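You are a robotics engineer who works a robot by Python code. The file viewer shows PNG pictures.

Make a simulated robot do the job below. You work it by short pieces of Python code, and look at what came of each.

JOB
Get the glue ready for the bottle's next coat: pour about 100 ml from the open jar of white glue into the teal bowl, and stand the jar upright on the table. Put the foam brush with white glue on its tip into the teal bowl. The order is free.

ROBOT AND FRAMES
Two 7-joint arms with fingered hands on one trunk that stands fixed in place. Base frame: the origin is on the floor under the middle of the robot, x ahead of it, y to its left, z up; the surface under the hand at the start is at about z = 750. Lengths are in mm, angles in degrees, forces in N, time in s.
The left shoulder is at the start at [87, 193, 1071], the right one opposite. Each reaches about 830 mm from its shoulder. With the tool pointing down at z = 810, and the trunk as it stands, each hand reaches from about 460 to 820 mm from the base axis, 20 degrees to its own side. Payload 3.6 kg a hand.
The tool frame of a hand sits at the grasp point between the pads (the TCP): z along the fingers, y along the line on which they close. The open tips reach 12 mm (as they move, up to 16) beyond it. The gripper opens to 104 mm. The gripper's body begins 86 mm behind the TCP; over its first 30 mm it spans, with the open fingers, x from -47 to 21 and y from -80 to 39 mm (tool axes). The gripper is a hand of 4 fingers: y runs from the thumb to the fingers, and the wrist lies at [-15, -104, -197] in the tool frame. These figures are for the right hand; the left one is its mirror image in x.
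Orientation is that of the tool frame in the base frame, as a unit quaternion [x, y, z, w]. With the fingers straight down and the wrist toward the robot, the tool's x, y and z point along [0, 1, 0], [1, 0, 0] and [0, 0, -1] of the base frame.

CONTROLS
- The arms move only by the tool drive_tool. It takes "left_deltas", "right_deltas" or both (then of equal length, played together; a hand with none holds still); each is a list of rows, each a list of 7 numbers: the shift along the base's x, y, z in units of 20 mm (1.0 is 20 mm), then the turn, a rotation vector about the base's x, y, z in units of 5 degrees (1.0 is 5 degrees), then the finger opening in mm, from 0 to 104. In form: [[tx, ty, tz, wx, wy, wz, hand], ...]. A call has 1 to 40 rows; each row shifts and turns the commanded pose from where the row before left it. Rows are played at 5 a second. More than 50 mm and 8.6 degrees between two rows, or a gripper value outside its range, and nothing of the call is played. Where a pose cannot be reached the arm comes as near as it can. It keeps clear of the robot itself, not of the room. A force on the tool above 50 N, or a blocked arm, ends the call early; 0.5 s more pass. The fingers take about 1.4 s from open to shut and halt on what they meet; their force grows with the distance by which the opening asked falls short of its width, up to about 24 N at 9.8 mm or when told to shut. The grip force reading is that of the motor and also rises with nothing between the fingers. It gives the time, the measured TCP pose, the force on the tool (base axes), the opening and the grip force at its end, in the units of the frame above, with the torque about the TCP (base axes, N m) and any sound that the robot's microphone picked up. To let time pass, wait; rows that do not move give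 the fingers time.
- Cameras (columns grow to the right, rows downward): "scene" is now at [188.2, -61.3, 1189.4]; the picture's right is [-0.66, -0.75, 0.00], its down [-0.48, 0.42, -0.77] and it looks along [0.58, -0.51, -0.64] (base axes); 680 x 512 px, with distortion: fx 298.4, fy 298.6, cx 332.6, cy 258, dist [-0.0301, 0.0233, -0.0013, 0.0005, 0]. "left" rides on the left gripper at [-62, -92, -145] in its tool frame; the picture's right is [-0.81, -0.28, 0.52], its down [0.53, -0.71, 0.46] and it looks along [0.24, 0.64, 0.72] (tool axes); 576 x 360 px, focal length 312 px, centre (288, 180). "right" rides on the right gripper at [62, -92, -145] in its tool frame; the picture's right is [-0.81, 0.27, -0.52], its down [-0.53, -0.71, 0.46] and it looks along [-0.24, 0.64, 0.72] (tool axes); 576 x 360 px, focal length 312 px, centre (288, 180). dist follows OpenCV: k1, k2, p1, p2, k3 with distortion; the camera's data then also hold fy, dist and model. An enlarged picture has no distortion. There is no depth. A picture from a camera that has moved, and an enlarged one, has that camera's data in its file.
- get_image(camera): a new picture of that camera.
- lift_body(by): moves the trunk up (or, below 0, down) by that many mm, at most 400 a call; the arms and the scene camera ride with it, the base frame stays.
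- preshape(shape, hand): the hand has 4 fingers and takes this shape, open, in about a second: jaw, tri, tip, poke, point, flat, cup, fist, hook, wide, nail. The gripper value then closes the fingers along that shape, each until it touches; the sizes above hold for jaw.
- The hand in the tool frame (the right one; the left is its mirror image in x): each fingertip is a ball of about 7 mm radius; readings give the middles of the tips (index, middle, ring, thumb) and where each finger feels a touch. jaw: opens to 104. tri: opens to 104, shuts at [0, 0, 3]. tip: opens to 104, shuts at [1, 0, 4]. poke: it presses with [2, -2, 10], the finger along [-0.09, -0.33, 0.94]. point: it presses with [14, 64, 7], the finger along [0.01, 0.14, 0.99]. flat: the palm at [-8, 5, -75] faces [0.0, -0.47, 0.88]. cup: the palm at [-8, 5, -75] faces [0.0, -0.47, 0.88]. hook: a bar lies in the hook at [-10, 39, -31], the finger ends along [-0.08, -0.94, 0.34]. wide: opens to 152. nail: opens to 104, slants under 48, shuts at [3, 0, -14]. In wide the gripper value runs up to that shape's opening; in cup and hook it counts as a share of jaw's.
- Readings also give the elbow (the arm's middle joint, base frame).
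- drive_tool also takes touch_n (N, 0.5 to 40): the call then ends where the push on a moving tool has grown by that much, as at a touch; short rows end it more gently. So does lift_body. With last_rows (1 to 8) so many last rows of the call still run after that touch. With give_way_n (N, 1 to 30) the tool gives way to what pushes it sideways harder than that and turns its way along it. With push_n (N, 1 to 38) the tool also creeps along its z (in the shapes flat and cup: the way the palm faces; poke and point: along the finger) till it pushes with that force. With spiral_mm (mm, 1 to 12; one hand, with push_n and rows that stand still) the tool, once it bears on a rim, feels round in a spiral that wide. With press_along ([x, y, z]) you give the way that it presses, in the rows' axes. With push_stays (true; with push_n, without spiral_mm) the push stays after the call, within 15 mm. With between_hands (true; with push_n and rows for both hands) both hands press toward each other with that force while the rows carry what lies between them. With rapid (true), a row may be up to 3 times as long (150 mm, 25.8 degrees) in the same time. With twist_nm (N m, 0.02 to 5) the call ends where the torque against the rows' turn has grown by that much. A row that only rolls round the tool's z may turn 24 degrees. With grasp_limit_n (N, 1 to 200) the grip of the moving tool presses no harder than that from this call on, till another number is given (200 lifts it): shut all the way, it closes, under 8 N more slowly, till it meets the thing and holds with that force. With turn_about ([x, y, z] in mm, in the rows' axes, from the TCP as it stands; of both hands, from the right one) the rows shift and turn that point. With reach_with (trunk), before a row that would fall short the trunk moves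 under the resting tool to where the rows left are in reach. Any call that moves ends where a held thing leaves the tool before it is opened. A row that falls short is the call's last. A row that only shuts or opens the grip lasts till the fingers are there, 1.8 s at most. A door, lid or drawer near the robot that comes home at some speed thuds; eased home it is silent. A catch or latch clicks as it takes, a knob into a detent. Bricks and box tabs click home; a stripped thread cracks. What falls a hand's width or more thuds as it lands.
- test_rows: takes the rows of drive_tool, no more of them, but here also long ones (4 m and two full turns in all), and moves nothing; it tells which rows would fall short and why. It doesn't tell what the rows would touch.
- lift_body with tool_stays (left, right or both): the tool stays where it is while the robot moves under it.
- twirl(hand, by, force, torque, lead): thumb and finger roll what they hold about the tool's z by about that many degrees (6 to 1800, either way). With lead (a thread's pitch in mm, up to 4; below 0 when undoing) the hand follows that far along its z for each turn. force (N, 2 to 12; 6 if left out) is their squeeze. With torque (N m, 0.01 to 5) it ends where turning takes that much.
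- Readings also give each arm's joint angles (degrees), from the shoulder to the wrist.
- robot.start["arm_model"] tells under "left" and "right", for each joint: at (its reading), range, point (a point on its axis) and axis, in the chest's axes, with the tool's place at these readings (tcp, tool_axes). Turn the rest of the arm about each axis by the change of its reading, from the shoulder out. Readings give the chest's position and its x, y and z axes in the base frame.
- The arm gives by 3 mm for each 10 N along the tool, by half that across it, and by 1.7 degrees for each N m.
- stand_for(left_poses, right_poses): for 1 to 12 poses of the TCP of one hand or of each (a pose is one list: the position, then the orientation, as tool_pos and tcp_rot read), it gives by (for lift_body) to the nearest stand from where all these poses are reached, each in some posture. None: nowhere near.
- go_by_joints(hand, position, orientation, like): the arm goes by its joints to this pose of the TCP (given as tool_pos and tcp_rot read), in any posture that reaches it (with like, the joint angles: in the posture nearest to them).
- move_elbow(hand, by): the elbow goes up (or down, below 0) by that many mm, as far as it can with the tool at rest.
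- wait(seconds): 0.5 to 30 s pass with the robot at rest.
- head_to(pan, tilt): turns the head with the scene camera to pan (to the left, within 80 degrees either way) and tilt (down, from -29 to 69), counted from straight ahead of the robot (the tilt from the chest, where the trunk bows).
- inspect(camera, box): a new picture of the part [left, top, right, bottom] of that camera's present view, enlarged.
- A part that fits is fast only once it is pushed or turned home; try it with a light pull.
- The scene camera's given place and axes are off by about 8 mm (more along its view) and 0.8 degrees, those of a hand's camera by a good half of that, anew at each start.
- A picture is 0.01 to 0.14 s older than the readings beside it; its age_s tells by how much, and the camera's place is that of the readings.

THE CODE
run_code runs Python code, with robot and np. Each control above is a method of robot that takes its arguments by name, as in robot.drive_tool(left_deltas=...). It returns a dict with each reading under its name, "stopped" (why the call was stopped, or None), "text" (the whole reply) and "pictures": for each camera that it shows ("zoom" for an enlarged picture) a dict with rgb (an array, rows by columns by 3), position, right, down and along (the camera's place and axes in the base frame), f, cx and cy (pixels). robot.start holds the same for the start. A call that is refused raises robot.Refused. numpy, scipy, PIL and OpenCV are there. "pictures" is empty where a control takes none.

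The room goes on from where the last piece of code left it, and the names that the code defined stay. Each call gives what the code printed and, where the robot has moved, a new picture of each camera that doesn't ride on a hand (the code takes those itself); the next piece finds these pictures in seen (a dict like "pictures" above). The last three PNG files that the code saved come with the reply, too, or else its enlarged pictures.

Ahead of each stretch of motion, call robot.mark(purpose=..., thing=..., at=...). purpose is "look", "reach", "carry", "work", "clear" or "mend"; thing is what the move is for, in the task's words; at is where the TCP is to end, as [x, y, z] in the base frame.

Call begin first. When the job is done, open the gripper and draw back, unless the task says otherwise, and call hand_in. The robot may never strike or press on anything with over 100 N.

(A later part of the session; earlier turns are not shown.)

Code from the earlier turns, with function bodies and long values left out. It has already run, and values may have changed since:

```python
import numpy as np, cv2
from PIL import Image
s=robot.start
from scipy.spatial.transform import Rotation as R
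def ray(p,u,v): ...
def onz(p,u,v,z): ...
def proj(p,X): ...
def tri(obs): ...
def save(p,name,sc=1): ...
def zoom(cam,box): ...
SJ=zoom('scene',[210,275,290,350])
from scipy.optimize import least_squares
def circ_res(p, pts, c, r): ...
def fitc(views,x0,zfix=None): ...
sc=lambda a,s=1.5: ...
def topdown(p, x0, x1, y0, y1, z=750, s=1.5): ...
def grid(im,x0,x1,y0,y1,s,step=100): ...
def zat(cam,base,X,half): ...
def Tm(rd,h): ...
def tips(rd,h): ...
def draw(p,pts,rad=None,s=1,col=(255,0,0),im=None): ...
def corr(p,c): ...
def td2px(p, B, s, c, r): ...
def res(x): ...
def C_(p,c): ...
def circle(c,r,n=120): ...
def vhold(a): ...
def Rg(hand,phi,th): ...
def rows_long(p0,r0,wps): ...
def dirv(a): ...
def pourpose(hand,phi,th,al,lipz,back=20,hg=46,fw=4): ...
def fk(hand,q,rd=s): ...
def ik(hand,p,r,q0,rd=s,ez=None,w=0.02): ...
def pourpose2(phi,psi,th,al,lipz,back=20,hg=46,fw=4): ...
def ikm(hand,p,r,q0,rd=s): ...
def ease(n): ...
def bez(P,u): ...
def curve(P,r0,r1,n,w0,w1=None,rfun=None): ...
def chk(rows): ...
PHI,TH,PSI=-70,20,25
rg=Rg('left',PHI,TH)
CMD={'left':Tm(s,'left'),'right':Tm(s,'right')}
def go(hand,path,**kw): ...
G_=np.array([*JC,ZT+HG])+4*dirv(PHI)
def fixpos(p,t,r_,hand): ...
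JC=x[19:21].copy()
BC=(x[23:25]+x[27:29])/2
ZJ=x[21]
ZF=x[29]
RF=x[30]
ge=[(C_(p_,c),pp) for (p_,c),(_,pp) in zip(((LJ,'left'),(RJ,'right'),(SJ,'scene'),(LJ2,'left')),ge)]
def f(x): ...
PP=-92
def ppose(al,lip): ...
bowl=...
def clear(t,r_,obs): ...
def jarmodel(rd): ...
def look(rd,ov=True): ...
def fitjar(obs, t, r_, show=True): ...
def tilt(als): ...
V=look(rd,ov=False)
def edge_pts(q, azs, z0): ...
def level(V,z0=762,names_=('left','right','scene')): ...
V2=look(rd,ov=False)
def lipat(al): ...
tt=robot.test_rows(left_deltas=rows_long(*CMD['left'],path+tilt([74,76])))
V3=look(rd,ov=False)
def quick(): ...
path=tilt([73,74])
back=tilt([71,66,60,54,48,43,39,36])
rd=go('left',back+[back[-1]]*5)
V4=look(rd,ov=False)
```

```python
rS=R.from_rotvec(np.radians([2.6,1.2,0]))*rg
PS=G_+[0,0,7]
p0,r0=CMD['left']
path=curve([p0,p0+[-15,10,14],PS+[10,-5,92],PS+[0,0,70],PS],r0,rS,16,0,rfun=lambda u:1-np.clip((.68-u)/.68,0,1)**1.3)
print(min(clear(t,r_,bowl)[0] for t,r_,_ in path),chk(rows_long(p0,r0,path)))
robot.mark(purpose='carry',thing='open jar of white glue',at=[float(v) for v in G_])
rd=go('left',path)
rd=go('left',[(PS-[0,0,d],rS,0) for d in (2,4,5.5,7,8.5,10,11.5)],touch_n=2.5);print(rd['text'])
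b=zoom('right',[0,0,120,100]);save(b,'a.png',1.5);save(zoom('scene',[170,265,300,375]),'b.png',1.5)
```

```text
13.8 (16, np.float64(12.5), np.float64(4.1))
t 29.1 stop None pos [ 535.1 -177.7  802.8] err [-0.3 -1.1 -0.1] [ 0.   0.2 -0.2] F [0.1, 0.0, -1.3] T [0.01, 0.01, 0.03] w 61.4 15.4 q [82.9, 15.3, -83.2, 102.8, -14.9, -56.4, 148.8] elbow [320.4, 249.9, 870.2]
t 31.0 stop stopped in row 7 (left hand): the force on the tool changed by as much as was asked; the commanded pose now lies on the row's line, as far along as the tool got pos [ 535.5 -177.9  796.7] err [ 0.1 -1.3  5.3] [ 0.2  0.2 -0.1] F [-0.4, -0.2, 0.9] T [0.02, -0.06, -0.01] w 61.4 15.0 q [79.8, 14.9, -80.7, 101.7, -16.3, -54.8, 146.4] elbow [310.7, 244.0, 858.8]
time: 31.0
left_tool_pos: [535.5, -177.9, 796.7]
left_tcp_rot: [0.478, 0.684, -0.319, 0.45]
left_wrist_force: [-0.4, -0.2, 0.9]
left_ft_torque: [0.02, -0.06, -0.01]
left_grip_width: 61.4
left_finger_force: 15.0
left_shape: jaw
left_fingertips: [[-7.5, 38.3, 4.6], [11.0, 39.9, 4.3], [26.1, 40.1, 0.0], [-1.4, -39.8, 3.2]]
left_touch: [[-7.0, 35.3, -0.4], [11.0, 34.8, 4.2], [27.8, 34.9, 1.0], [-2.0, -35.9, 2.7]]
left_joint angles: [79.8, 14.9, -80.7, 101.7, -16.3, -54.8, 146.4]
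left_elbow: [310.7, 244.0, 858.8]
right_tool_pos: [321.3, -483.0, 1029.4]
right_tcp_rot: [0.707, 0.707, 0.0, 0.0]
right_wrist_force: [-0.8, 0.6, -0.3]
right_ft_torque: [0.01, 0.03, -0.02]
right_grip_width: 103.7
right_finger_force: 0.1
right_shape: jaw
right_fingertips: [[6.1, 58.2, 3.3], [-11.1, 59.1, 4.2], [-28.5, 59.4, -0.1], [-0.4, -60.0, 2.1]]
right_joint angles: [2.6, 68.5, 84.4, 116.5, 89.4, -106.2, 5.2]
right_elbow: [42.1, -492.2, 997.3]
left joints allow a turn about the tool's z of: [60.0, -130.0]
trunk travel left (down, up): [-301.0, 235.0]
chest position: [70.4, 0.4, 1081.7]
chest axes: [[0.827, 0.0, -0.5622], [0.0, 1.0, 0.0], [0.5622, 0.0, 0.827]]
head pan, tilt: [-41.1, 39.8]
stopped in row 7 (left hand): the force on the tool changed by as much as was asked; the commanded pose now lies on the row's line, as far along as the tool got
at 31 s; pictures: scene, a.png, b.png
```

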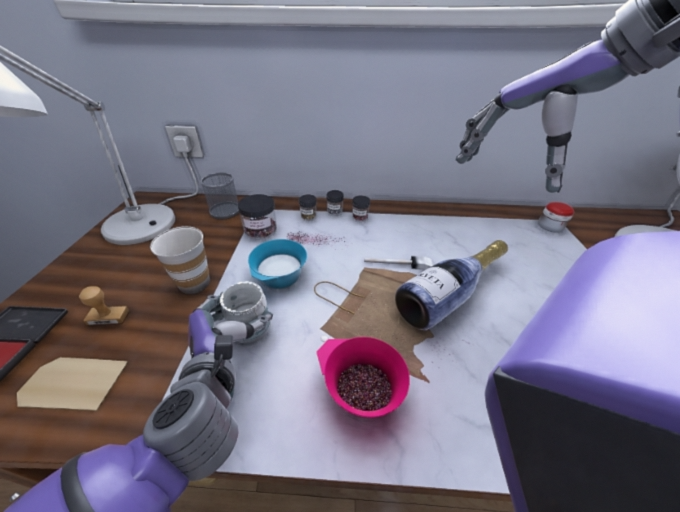

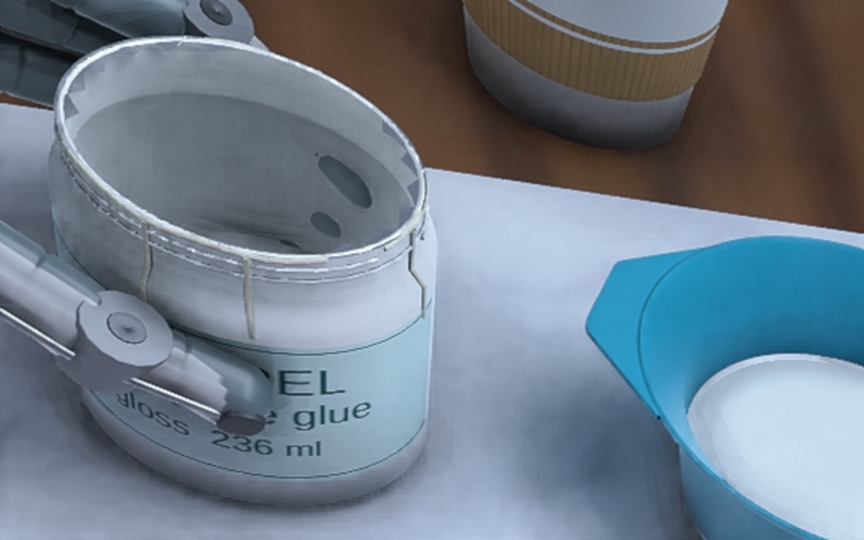

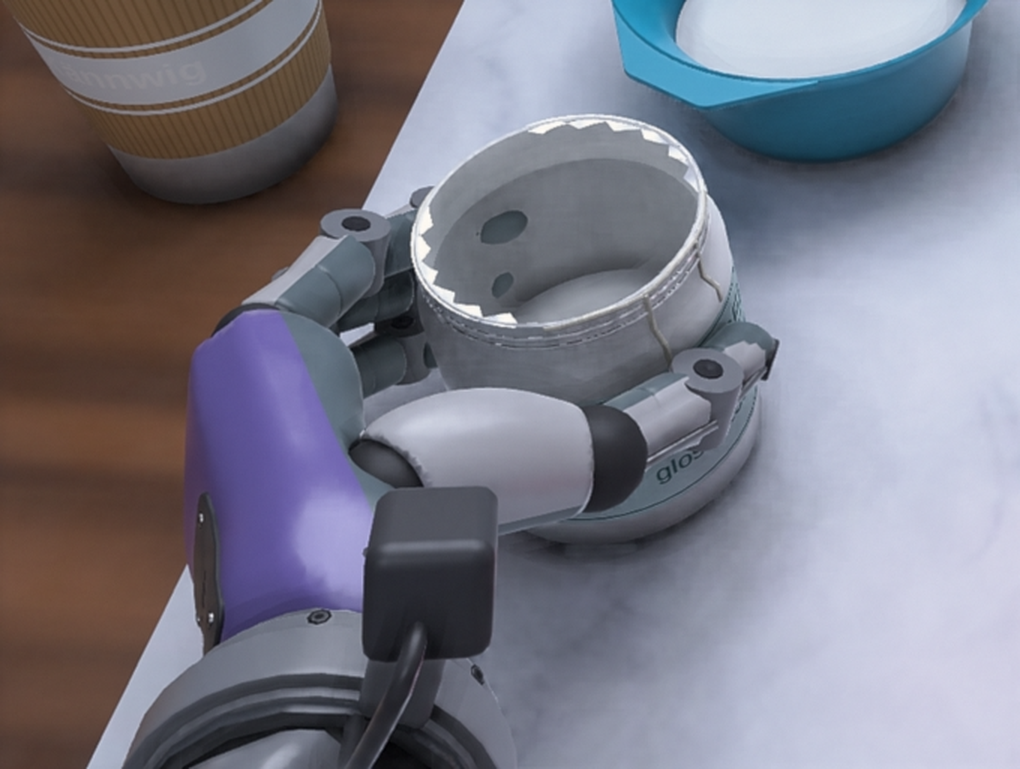

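```python
p0=CMD['left'][0]; CMD['left']=(p0,rS)
PK=np.array([475,-20,905.])
robot.mark(purpose='clear',thing='open jar of white glue',at=[float(v) for v in PK])
path=[(p0,rS,104)]+curve([p0,p0-60*dirv(PHI)+[0,0,12],p0-110*dirv(PHI)+[0,0,40],PK],rS,rS,11,104)
rd=go('left',path); rdL=rd
RBr=fixpos(zoom('right',[190,175,290,285]),*Tm(rd,'right'),'right'); SBr=zoom('scene',[358,238,438,288])
save(RBr,'a.png',2);save(SBr,'b.png',1.5)
SJ5=zoom('scene',[210,230,330,350]);save(SJ5,'c.png',1.5)
```

```text
t 34.6 stop None pos [475.9 -19.  904.9] err [ 0.9  1.  -0.1] [ 0.   0.3 -0.1] F [-0.4, 0.6, -0.1] T [-0.01, -0.01, -0.04] w 103.7 0.1 q [84.2, 47.6, -73.1, 140.4, 0.4, -61.8, 142.3] elbow [270.5, 401.9, 932.0]
at 35 s; pictures: scene, a.png, b.png, c.png
```

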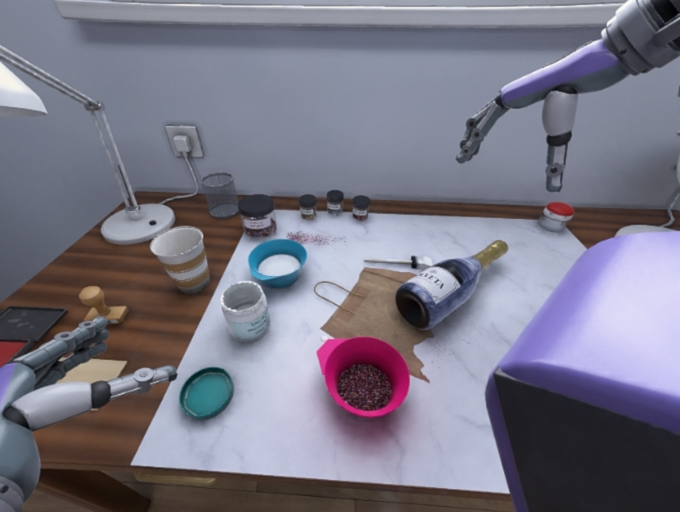

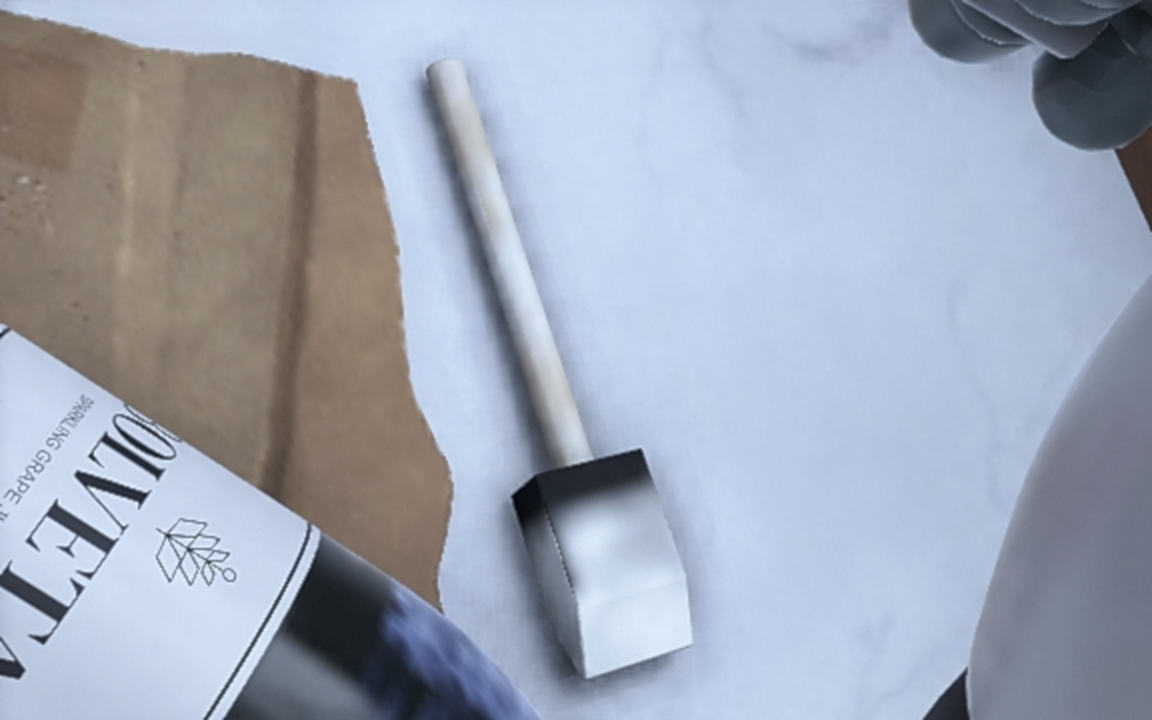

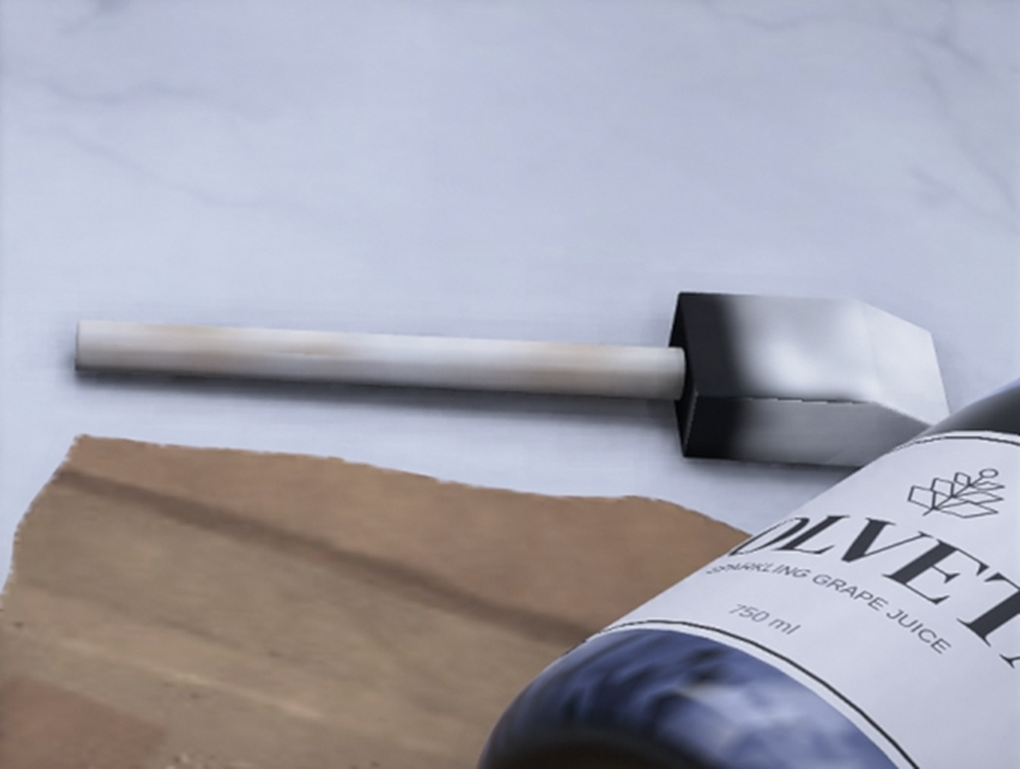

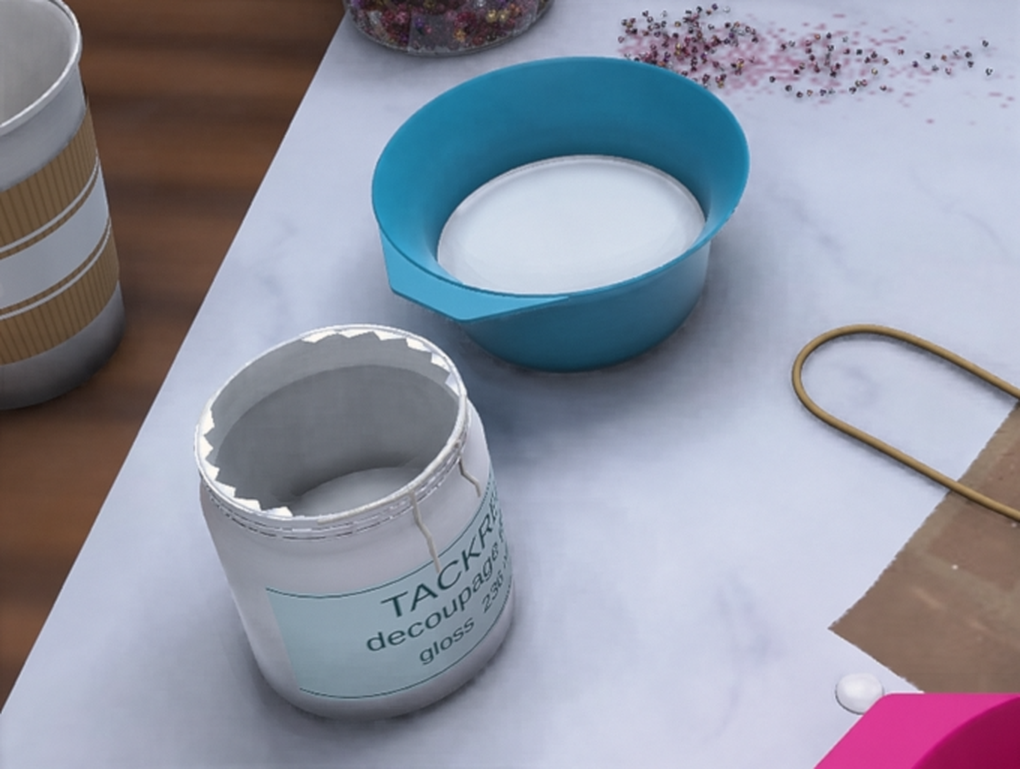

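```python
q=C_(SJ5,'scene')
rimp=sc([(195,440),(215,385),(280,340),(360,325),(430,345),(467,395),(455,445),(410,493),(320,520),(240,503)])
def f(y): return circ_res(q,rimp,np.array([y[0],y[1],ZJ]),33.45)
jc=least_squares(f,JC).x; print(jc)
gp=sc([(292,503),(320,482),(360,469),(390,466),(420,468)])
o=least_squares(lambda y:circ_res(q,gp,np.array([*jc,y[0]]),35.0),[772.]);z1_=o.x[0]
o=least_squares(lambda y:circ_res(C_(SJ,'scene'),ge[2][1],np.array([*JC,y[0]]),35.0),[799.]);z0_=o.x[0]
print(z0_,z1_,[np.pi*r_**2*(z0_-z1_)/1000 for r_ in (34,34.5,35)])
a=C_(RBr,'right');b=C_(SBr,'scene')
for n,pa,pb in (('head TL',(538,474),(697,397)),('head TR',(641,449),(680,293)),('head BL',(511,497),(683,456)),('bevel R',(685,580),(860,300)),('bevel L',(578,603),(872,403)),('tip R',(692,643),(932,333)),('end',(444,68),(78,346)),('paper',(357,81),(78,436))):
    print(n,*tri([(a,*sc(pa,2)),(b,*sc(pb))]))
for z in (755,757,759): print(z,onz(a,*sc((444,68),2),z),onz(a,*sc((570,455),2),z),onz(b,*sc((78,346)),z),onz(b,*sc((670,373)),z))
print('tipL',onz(a,*sc((587,678),2),759), 'dia',40/2/a['f']*np.linalg.norm(np.array([480,-490,757])-a['position']),50/1.5/b['f']*((np.array([480,-490,757])-b['position'])@b['along']))
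```

```text
[ 532.9 -173.8]
799.1042927405205 773.9578169247445 [np.float64(91.32398114161145), np.float64(94.0297305828746), np.float64(96.774980015981)]
head TL [ 438.6 -519.9  762.1] [np.float64(0.3807506781575883), np.float64(0.3807506781575573)]
head TR [ 456.8 -539.4  762.9] [np.float64(0.03847770676224877), np.float64(0.03847770676246445)]
head BL [ 437.9 -519.7  748.5] [np.float64(0.23029936328319978), np.float64(0.23029936328315795)]
bevel R [ 433.9 -560.7  763.8] [np.float64(0.18657911634068777), np.float64(0.18657911634052232)]
bevel L [ 416.9 -539.9  763.3] [np.float64(0.006091061133608294), np.float64(0.006091061133612012)]
tip R [ 424.  -569.8  757.9] [np.float64(0.21298647388213682), np.float64(0.21298647388219583)]
end [ 524.2 -457.6  753.2] [np.float64(0.10225792099888592), np.float64(0.10225792099884448)]
paper [ 508.7 -441.5  751.8] [np.float64(0.1297692803895346), np.float64(0.12976928038961363)]
755 [ 523.1 -457.4  755. ] [ 450.6 -526.6  755. ] [ 522.7 -455.9  755. ] [ 449.3 -529.   755. ]
757 [ 521.7 -457.2  757. ] [ 449.6 -526.1  757. ] [ 521.2 -454.1  757. ] [ 448.1 -526.9  757. ]
759 [ 520.3 -457.1  759. ] [ 448.6 -525.6  759. ] [ 519.7 -452.3  759. ] [ 447.  -524.7  759. ]
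tipL [ 405.  -549.6  759. ] dia 9.620373759297355 8.722002876317232
at 35 s; pictures: none, as the robot has not moved
```

```python
BE=np.array([523.8,-457.3]); BJ=np.array([449.0,-528.0]); ba=np.degrees(np.arctan2(*(BE-BJ)[::-1])); print(ba)
def Rb(az,tl=0):
    x_=dirv(az); z_=np.array([0,0,-1.]); y_=np.cross(z_,x_)
    return R.from_matrix(np.stack([x_,y_,z_],1))*R.from_rotvec([0,np.radians(tl),0])
print(Rb(ba,27).as_matrix())
GP=np.array([*BE,0])-26*dirv(ba)
robot.mark(purpose='reach',thing='foam brush',at=[float(GP[0]),float(GP[1]),745.])
rd=robot.preshape(shape='nail',hand='right'); print(rd['text'])
p0,r0=CMD['right']
w=[(GP+[0,0,810],Rb(ba),30),(GP+[0,0,740],Rb(ba),20),(GP+[0,0,860],Rb(ba),0),(np.array([*BC,880])+75*dirv(ba),Rb(ba,35),0),(np.array([*BC,803])+80*dirv(ba),Rb(ba,27),0)]
print(robot.test_rows(right_deltas=rows_long(p0,r0,w))['text'])
q=np.array(rd['right_joint angles'])
for p1,r1,_ in w:
    q,e=ikm('right',p1,r1,q);P=fk('right',q)[2];print(p1,q.round(),round(e,1),P[3].round(),P[5].round())
```

```text
43.385906879653184
[[ 0.6  0.7  0.3]
 [ 0.6 -0.7  0.3]
 [ 0.5  0.  -0.9]]
time: 35.5
left_tool_pos: [476.0, -19.3, 904.8]
left_tcp_rot: [0.477, 0.684, -0.32, 0.45]
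left_wrist_force: [-0.3, 0.0, 0.9]
left_ft_torque: [0.01, 0.04, 0.01]
left_grip_width: 103.7
left_finger_force: 0.1
left_shape: jaw
left_fingertips: [[-5.3, 59.0, 3.3], [11.9, 59.3, 4.2], [28.0, 59.1, 0.0], [0.2, -59.8, 2.3]]
left_joint angles: [84.1, 47.5, -73.1, 140.3, 0.3, -61.8, 142.3]
left_elbow: [267.8, 406.0, 928.4]
right_tool_pos: [321.4, -483.0, 1029.5]
right_tcp_rot: [0.707, 0.707, -0.001, 0.001]
right_wrist_force: [-0.1, 0.7, 0.2]
right_ft_torque: [-0.01, -0.04, 0.0]
right_grip_width: 103.0
right_finger_force: 0.1
right_shape: nail
right_fingertips: [[0.6, 57.8, 2.7], [-8.8, -4.3, -42.2], [-24.8, -7.0, -50.0], [-0.4, -60.0, 2.1]]
right_joint angles: [2.6, 68.6, 84.5, 116.5, 89.5, -106.3, 5.2]
right_elbow: [42.1, -492.2, 997.3]
trunk travel left (down, up): [-301.0, 235.0]
chest position: [70.5, 0.4, 1081.2]
chest axes: [[0.8267, 0.0, -0.5626], [0.0, 1.0, 0.0], [0.5626, 0.0, 0.8267]]
head pan, tilt: [-41.1, 39.8]
every row is in reach
right fingertips at the last pose, as now bent (base frame): [[709.0, -275.0, 801.0], [645.0, -250.0, 837.0], [629.0, -260.0, 838.0], [627.0, -190.0, 802.0]]
[ 504.9 -475.2  810. ] [-39.  98.  60. 107.  50. -68.  83.] 0.0 [ 155. -497. 1076.] [ 422. -410. 1007.]
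[ 504.9 -475.2  740. ] [-42. 103.  48. 103.  44. -57.  94.] 0.0 [ 180. -491. 1074.] [ 422. -410.  937.]
[ 504.9 -475.2  860. ] [-28.  97.  58. 108.  55. -74.  77.] 0.0 [ 148. -498. 1085.] [ 422. -410. 1057.]
[ 663.5 -238.2  880. ] [-43. 125.  66. 103.  44. -55. 128.] 0.0 [ 287. -430. 1105.] [ 501. -249. 1033.]
[ 667.1 -234.8  803. ] [-46. 134.  58.  96.  43. -53. 130.] 0.0 [ 320. -400. 1093.] [ 521. -230.  972.]
at 36 s; pictures: scene
```

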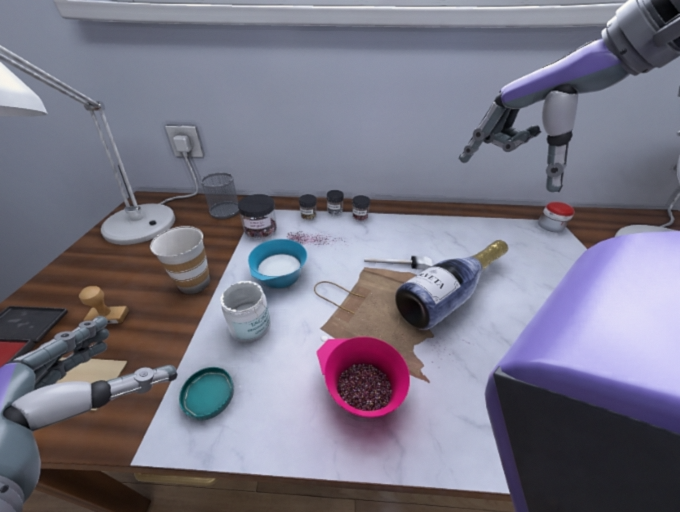

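```python
rb=Rb(ba); PA=GP+[0,0,785]
path=curve([p0,p0+[90,0,-20],PA+[0,0,120],PA],r0,rb,15,104,20,rfun=lambda u:u/.85)
print(chk(rows_long(p0,r0,path)))
rd=go('right',path+[path[-1]]*2); print(rd['right_fingertips'],tips(rd,'right')); rdA=rd
RA=fixpos(robot.get_image(camera='right')['pictures']['right'],*Tm(rd,'right'),'right')
hl=np.array([[*(BE+(BJ-BE)*u),753.5+2.3*u] for u in np.linspace(0,1,11)])
im=draw(C_(RA,'right'),hl,s=2);im=draw(C_(RA,'right'),tips(rd,'right')[[0,3]],7,s=2,im=im,col=(0,255,0));Image.fromarray(im).save('a.png')
SA=zoom('scene',[340,215,440,290]);im=draw(C_(SA,'scene'),hl,s=1.5);im=draw(C_(SA,'scene'),tips(rd,'right')[[0,3]],7,s=1.5,im=im,col=(0,255,0));Image.fromarray(im).save('b.png')
```

```text
(15, np.float64(29.5), np.float64(4.8))
t 39.4 stop None pos [ 505.1 -473.8  785.5] err [0.2 1.4 0.5] [ 0.1 -0.2  0.3] F [-0.1, 0.0, -0.5] T [0.01, 0.0, -0.01] w 19.4 0.1 q [-25.9, 101.0, 40.1, 106.1, 49.4, -61.6, 88.7] elbow [163.7, -495.9, 1087.8]
[[3.7, 15.0, -13.2], [-9.1, -4.0, -48.3], [-24.9, -7.3, -56.1], [1.5, -18.4, -15.7]] [[ 518.1 -482.1  798.7]
 [ 495.6 -477.3  833.8]
 [ 481.8 -485.8  841.5]
 [ 493.4 -459.5  801.2]]
at 39 s; pictures: scene, a.png, b.png
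```

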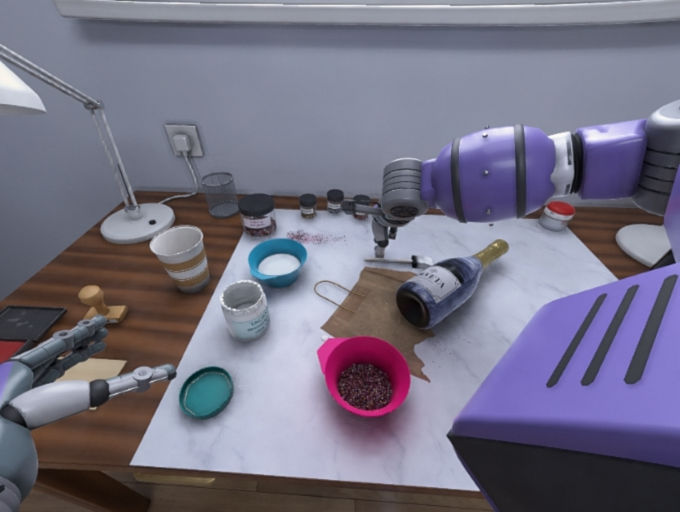

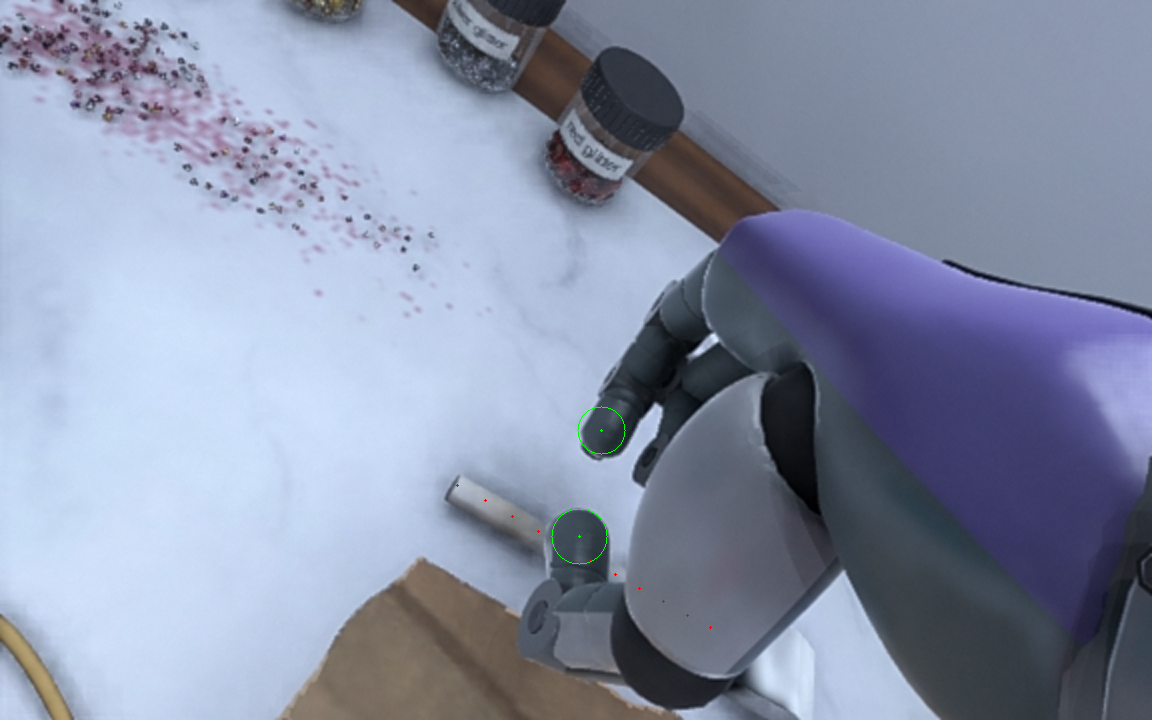

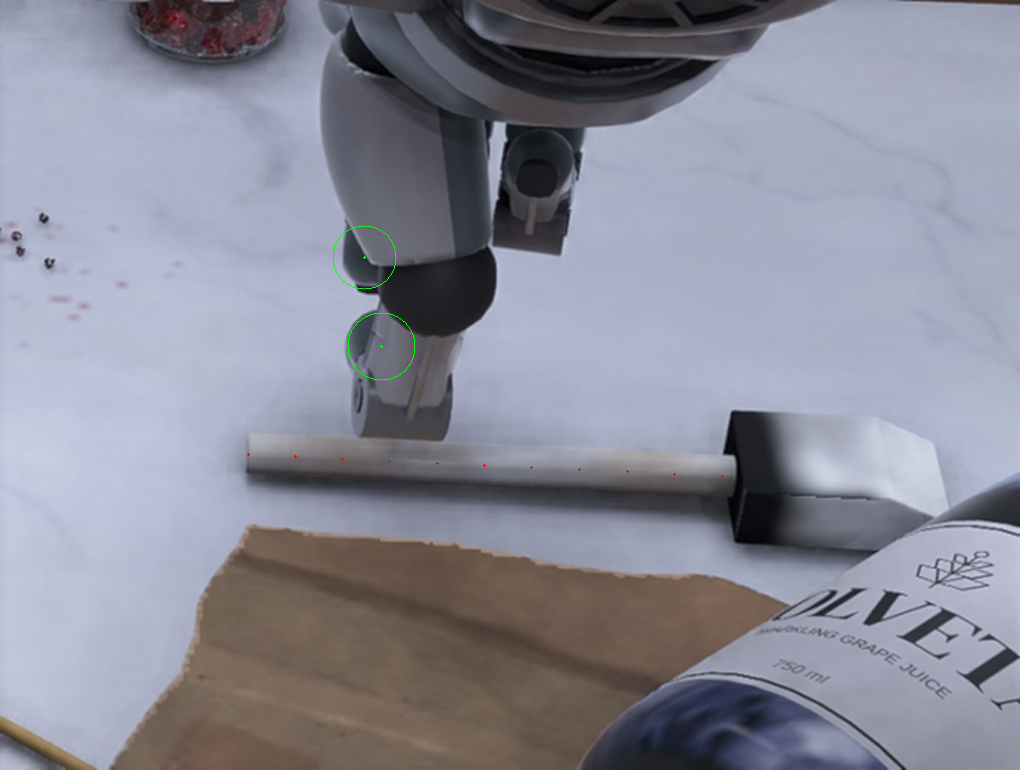

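```python
RA2=fixpos(zoom('right',[195,205,325,300]),*Tm(rd,'right'),'right');save(RA2,'a.png',2)
LK=fixpos(robot.get_image(camera='left')['pictures']['left'],*Tm(rd,'left'),'left');save(LK,'b.png',2)
```

```text
at 39 s; pictures: a.png, b.png
```

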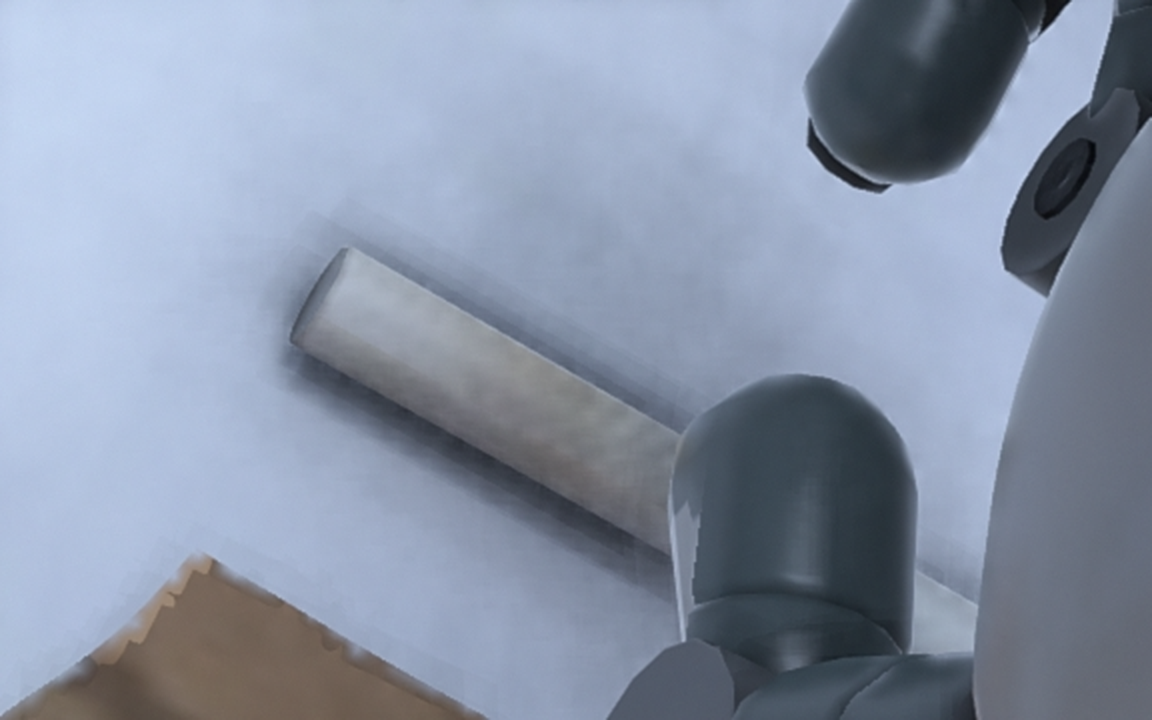

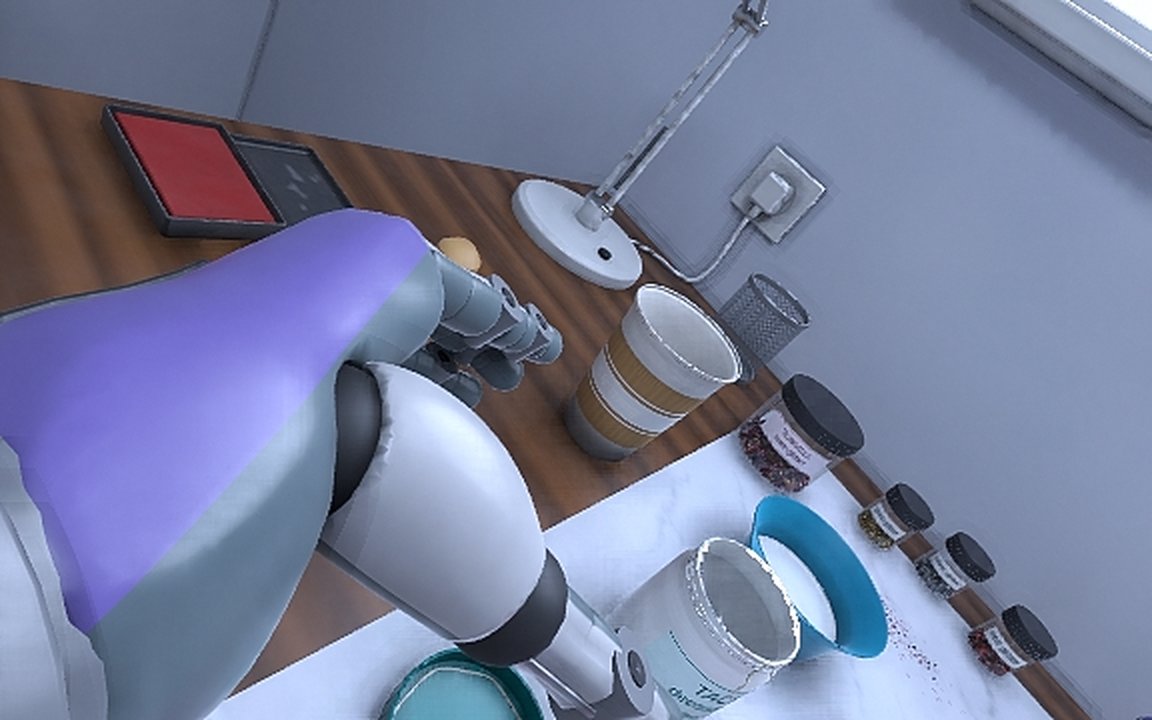

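```python
c=C_(RA2,'right')
print(tri([(a,*sc((444,68),2)),(b,*sc((78,346))),(c,*sc((319,296),2))]))
print(tri([(a,*sc((444,68),2)),(c,*sc((319,296),2))]))
print(tri([(a,*sc((357,81),2)),(b,*sc((78,436))),(c,*sc((204,553),2))]))
for z in (753,754.5,756):
    e=onz(c,*sc((319,296),2),z); m1=onz(c,*sc((680,435),2),z+.6); m2=onz(c,*sc((668,555),2),z+.6)
    n=dirv(ba-90); print(z,e,'lat',(e-GP)@n,((m1+m2)/2-GP)@n,'along',(e-GP)@dirv(ba))
e1,e2=ray(c,*sc((349,247),2)),ray(c,*sc((290,343),2));print('dia',np.linalg.norm(e1-e2)*np.linalg.norm(e-c['position']))
mid=tips(rdA,'right')[[0,3]].mean(0);print('mid lat',(mid-GP)@n,(mid-GP)@dirv(ba))
```

```text
(array([ 523.5, -456.8,  753.6]), [np.float64(0.8800846121606731), np.float64(0.3343646196335863), np.float64(1.1852839793349557)])
(array([ 523.8, -456.9,  752.7]), [np.float64(1.002373156293492), np.float64(1.0023731562934441)])
(array([ 507.4, -440.5,  753. ]), [np.float64(1.0027803782602969), np.float64(0.24717917218408392), np.float64(1.020399843194897)])
753 [ 523.1 -455.8  753. ] lat -1.5586648244479928 -1.3427653964016915 along 26.513961402831928
754.5 [ 522.8 -455.1  754.5] lat -2.293291722972242 -2.081664489134355 along 26.81699766200228
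756 [ 522.5 -454.3  756. ] lat -3.0279186214964557 -2.8205635818670194 along 27.120033921172755
dia 8.814671626921799
mid lat -2.5888394176933773 3.6131136527243024
at 39 s; pictures: none, as the robot has not moved
```

```python
PG=GP+0.7*n+[0,0,748.5]
robot.mark(purpose='reach',thing='foam brush',at=[float(PG[0]),float(PG[1]),743.])
p0,r0=CMD['right']
rd=go('right',curve([p0,PG],rb,rb,5,20))
rd=robot.drive_tool(right_deltas=[[0,0,0,0,0,0,20]]*3,push_n=3)
print({k:v for k,v in rd.items() if k.startswith('right') or k in('stopped','time')}); print(rd['text'].split('head pan')[1])
RA3=fixpos(zoom('right',[225,185,355,285]),*Tm(rd,'right'),'right');save(RA3,'a.png',2)
save(zoom('scene',[345,225,425,285]),'b.png',1.5)
```

```text
t 40.8 stop None pos [ 505.  -474.5  748.3] err [-0.4  1.2 -0.2] [ 0.2 -0.2  0.3] F [0.1, 0.2, 0.8] T [-0.01, -0.02, 0.0] w 20.4 0.0 q [-31.3, 104.1, 38.0, 103.7, 45.9, -56.3, 95.0] elbow [181.9, -491.2, 1085.5]
{'stopped': None, 'time': 41.7, 'right_tool_pos': [505.5, -475.0, 746.4], 'right_tcp_rot': [0.928, 0.372, 0.002, 0.0], 'right_wrist_force': [-0.4, 0.3, 0.7], 'right_mean force': [0.26, -0.02, 0.03], 'right_ft_torque': [0.01, 0.01, 0.01], 'right_grip_width': 20.4, 'right_finger_force': 0.0, 'right_shape': 'nail', 'right_fingertips': [[3.3, 16.5, -14.0], [-9.3, -4.3, -46.5], [-24.5, -6.9, -54.9], [1.5, -18.4, -15.7]], 'right_joint angles': [-31.9, 104.4, 37.8, 103.3, 45.5, -55.7, 95.6], 'right_elbow': [182.1, -490.9, 1086.1], "right joints allow a turn about the tool's z of": [130.0, -40.0]}
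, tilt: [-41.1, 39.8]
at 42 s; pictures: scene, a.png, b.png
```

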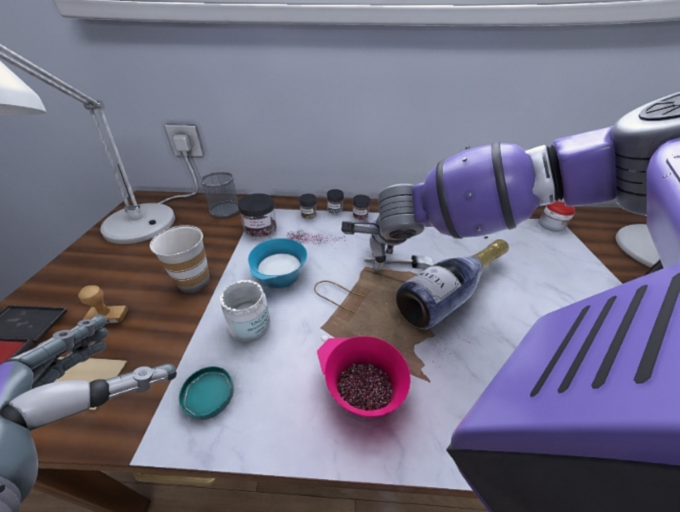

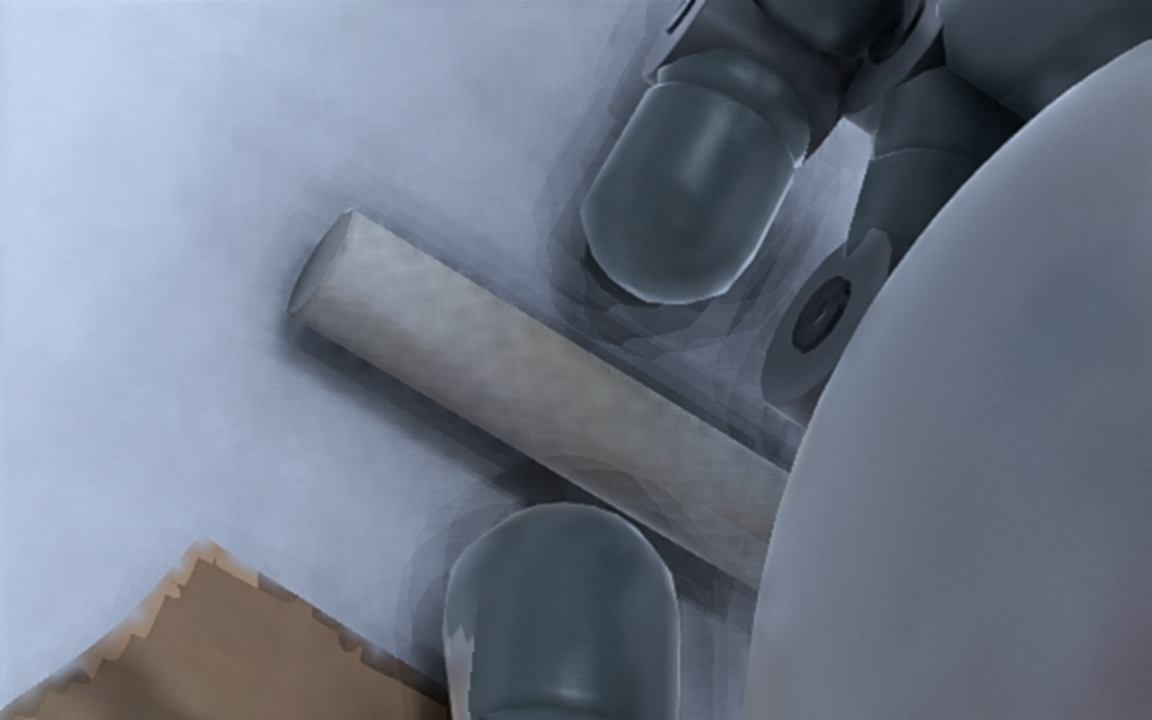

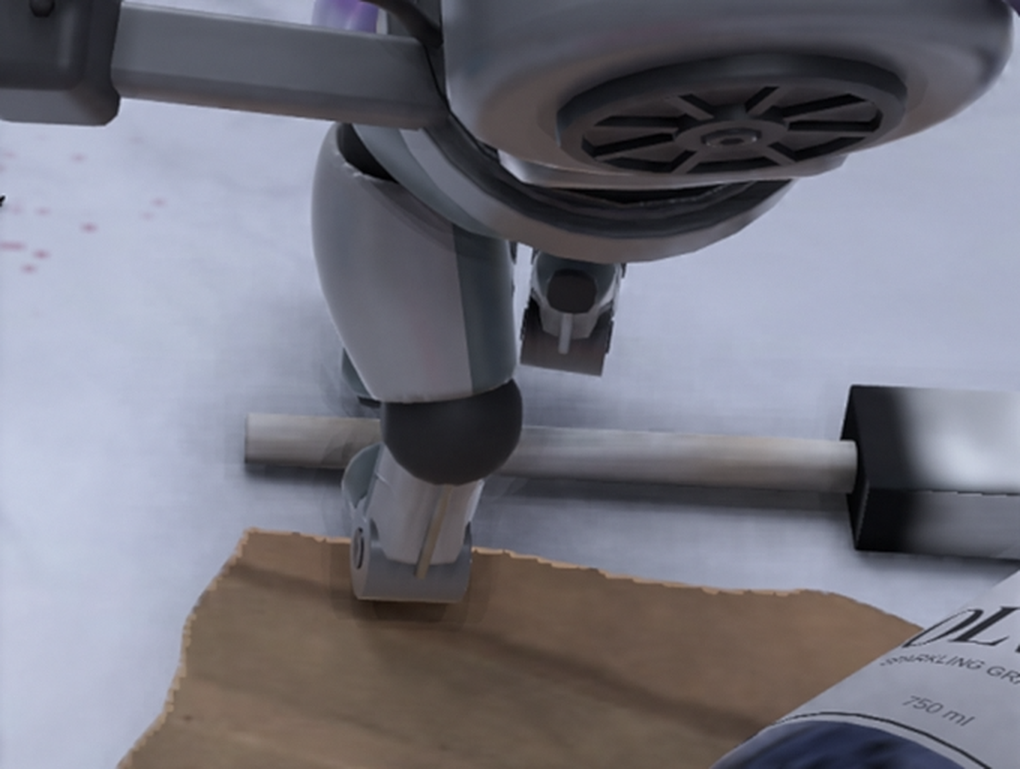

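```python
def rr(rd): print({k[6:]:v for k,v in rd.items() if k.startswith('right') and 'joint' not in k},rd['stopped'],rd['time'])
for i in range(3):
    rd=robot.drive_tool(right_deltas=[[0,0,0,0,0,0,20]]*6,push_n=3); rr(rd)
    if rd['right_mean force'][2]>1.0 or rd['right_wrist_force'][2]>2.0: break
if rd['right_mean force'][2]>1.0 or rd['right_wrist_force'][2]>2.0:
    rd=robot.drive_tool(right_deltas=[[0,0,0,0,0,0,0]],push_n=3,grasp_limit_n=5); rr(rd)
RA4=fixpos(zoom('right',[225,185,355,285]),*Tm(rd,'right'),'right');save(RA4,'a.png',2)
save(zoom('scene',[345,225,445,300]),'b.png',1.5)
```

```text
{'tool_pos': [505.6, -474.8, 742.3], 'tcp_rot': [0.928, 0.373, 0.003, -0.001], 'wrist_force': [-0.2, -0.1, 3.7], 'mean force': [-0.27, -0.44, 2.0], 'ft_torque': [0.0, -0.07, 0.01], 'grip_width': 20.1, 'finger_force': 0.0, 'shape': 'nail', 'fingertips': [[3.3, 16.5, -14.0], [-9.3, -4.3, -46.5], [-24.5, -6.9, -54.9], [3.3, -17.7, -13.8]], 'touch': [[6.5, 13.9, -7.4], None, None, [3.1, -18.6, -7.4]], 'elbow': [186.4, -489.4, 1086.0]} None 43.4
{'tool_pos': [505.9, -474.9, 742.3], 'tcp_rot': [0.928, 0.373, 0.003, 0.0], 'wrist_force': [0.6, 0.2, 4.2], 'ft_torque': [0.0, -0.06, 0.0], 'grip_width': 10.9, 'finger_force': 0.1, 'shape': 'nail', 'fingertips': [[4.5, 9.4, -14.0], [-9.3, -4.3, -46.5], [-24.5, -6.9, -54.9], [2.8, -12.5, -14.8]], 'touch': [[5.5, 13.0, -7.5], None, None, [3.2, -8.7, -11.1]], 'elbow': [186.4, -489.4, 1086.0]} None 44.1
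at 44 s; pictures: scene, a.png, b.png
```

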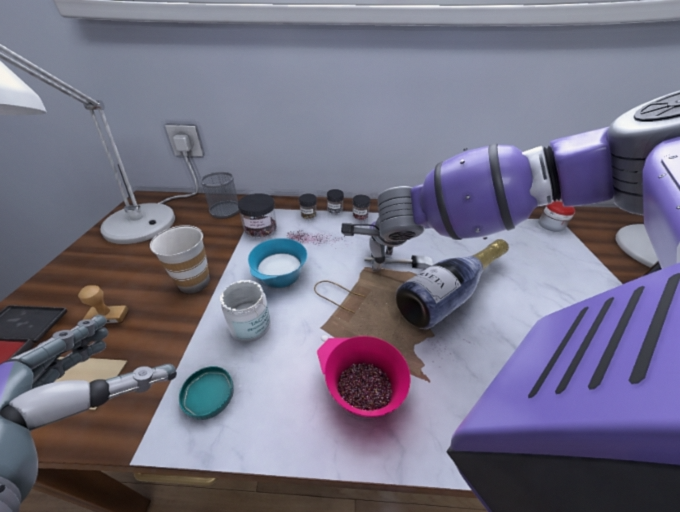

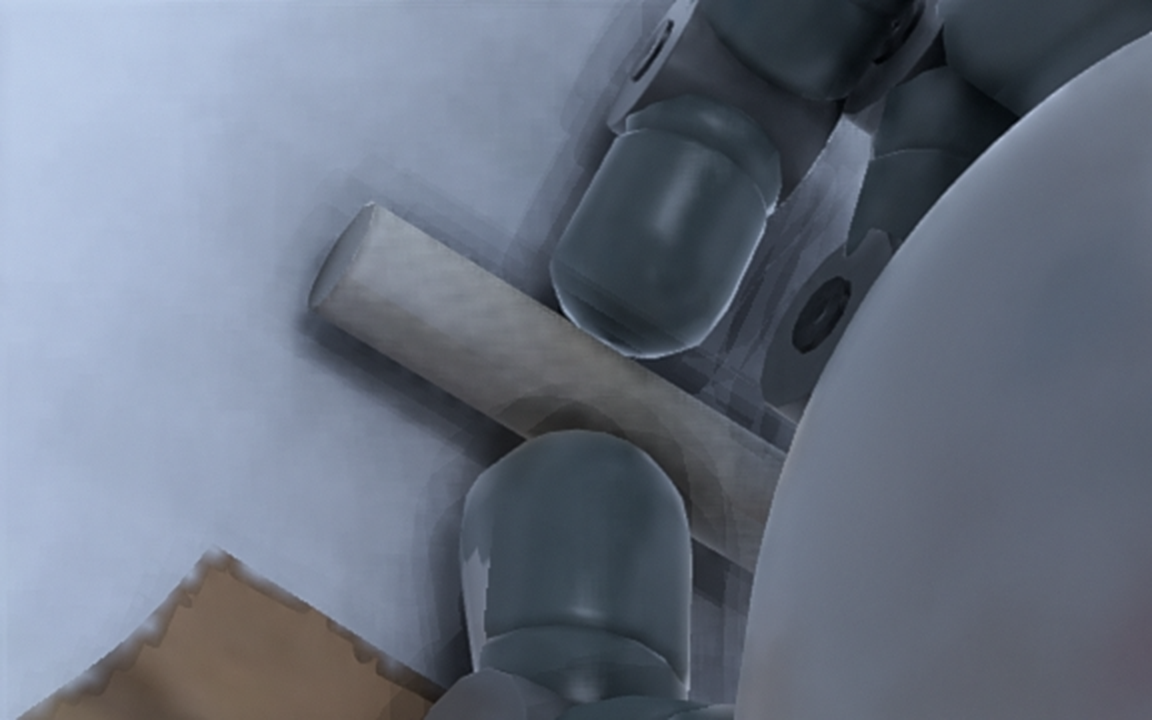

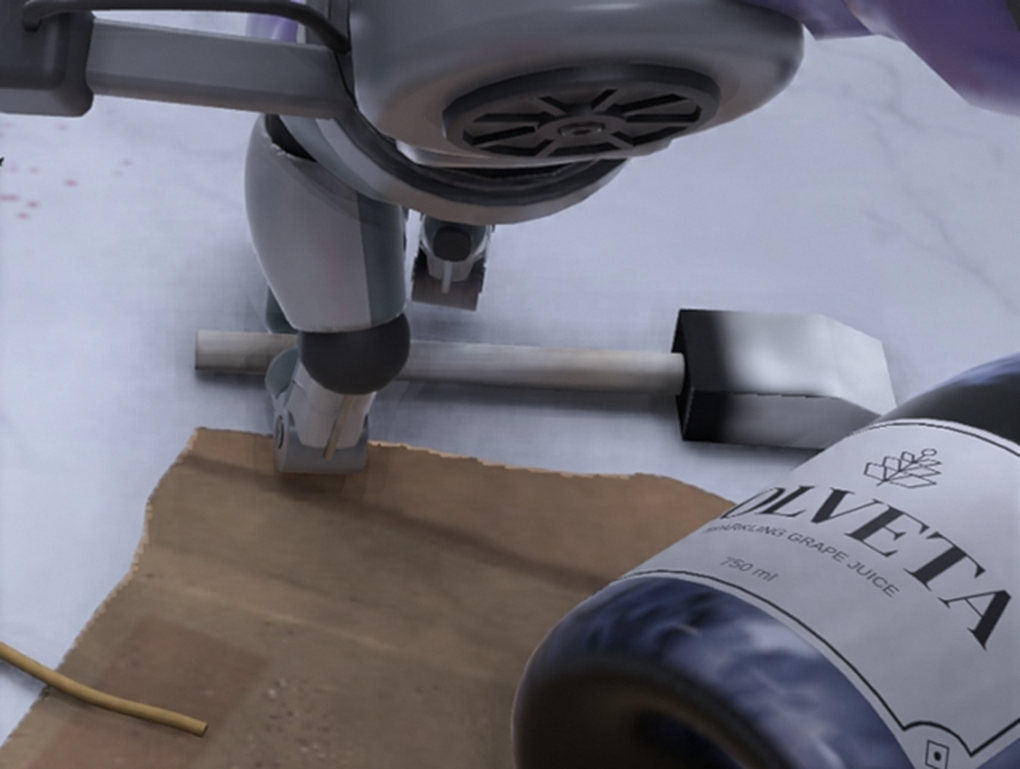

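```python
rd=robot.drive_tool(right_deltas=[[0,0,0,0,0,0,0]]*4,push_n=3,grasp_limit_n=5); rr(rd)
RA4=fixpos(zoom('right',[225,185,355,285]),*Tm(rd,'right'),'right');save(RA4,'a.png',2)
save(zoom('scene',[345,225,445,300]),'b.png',1.5)
```

```text
{'tool_pos': [505.4, -474.6, 741.9], 'tcp_rot': [0.928, 0.373, 0.003, -0.001], 'wrist_force': [0.4, -0.3, 4.3], 'mean force': [0.52, -0.55, 2.89], 'ft_torque': [-0.03, -0.08, 0.0], 'grip_width': 6.1, 'finger_force': 5.2, 'shape': 'nail', 'fingertips': [[3.4, 7.7, -15.2], [-9.2, -3.9, -54.6], [-25.3, -6.3, -62.4], [2.9, -12.0, -15.2]], 'touch': [[4.6, 6.2, -10.7], None, None, [3.1, -5.9, -13.7]], 'elbow': [186.0, -490.2, 1088.1]} None 45.2
at 45 s; pictures: scene, a.png, b.png
```

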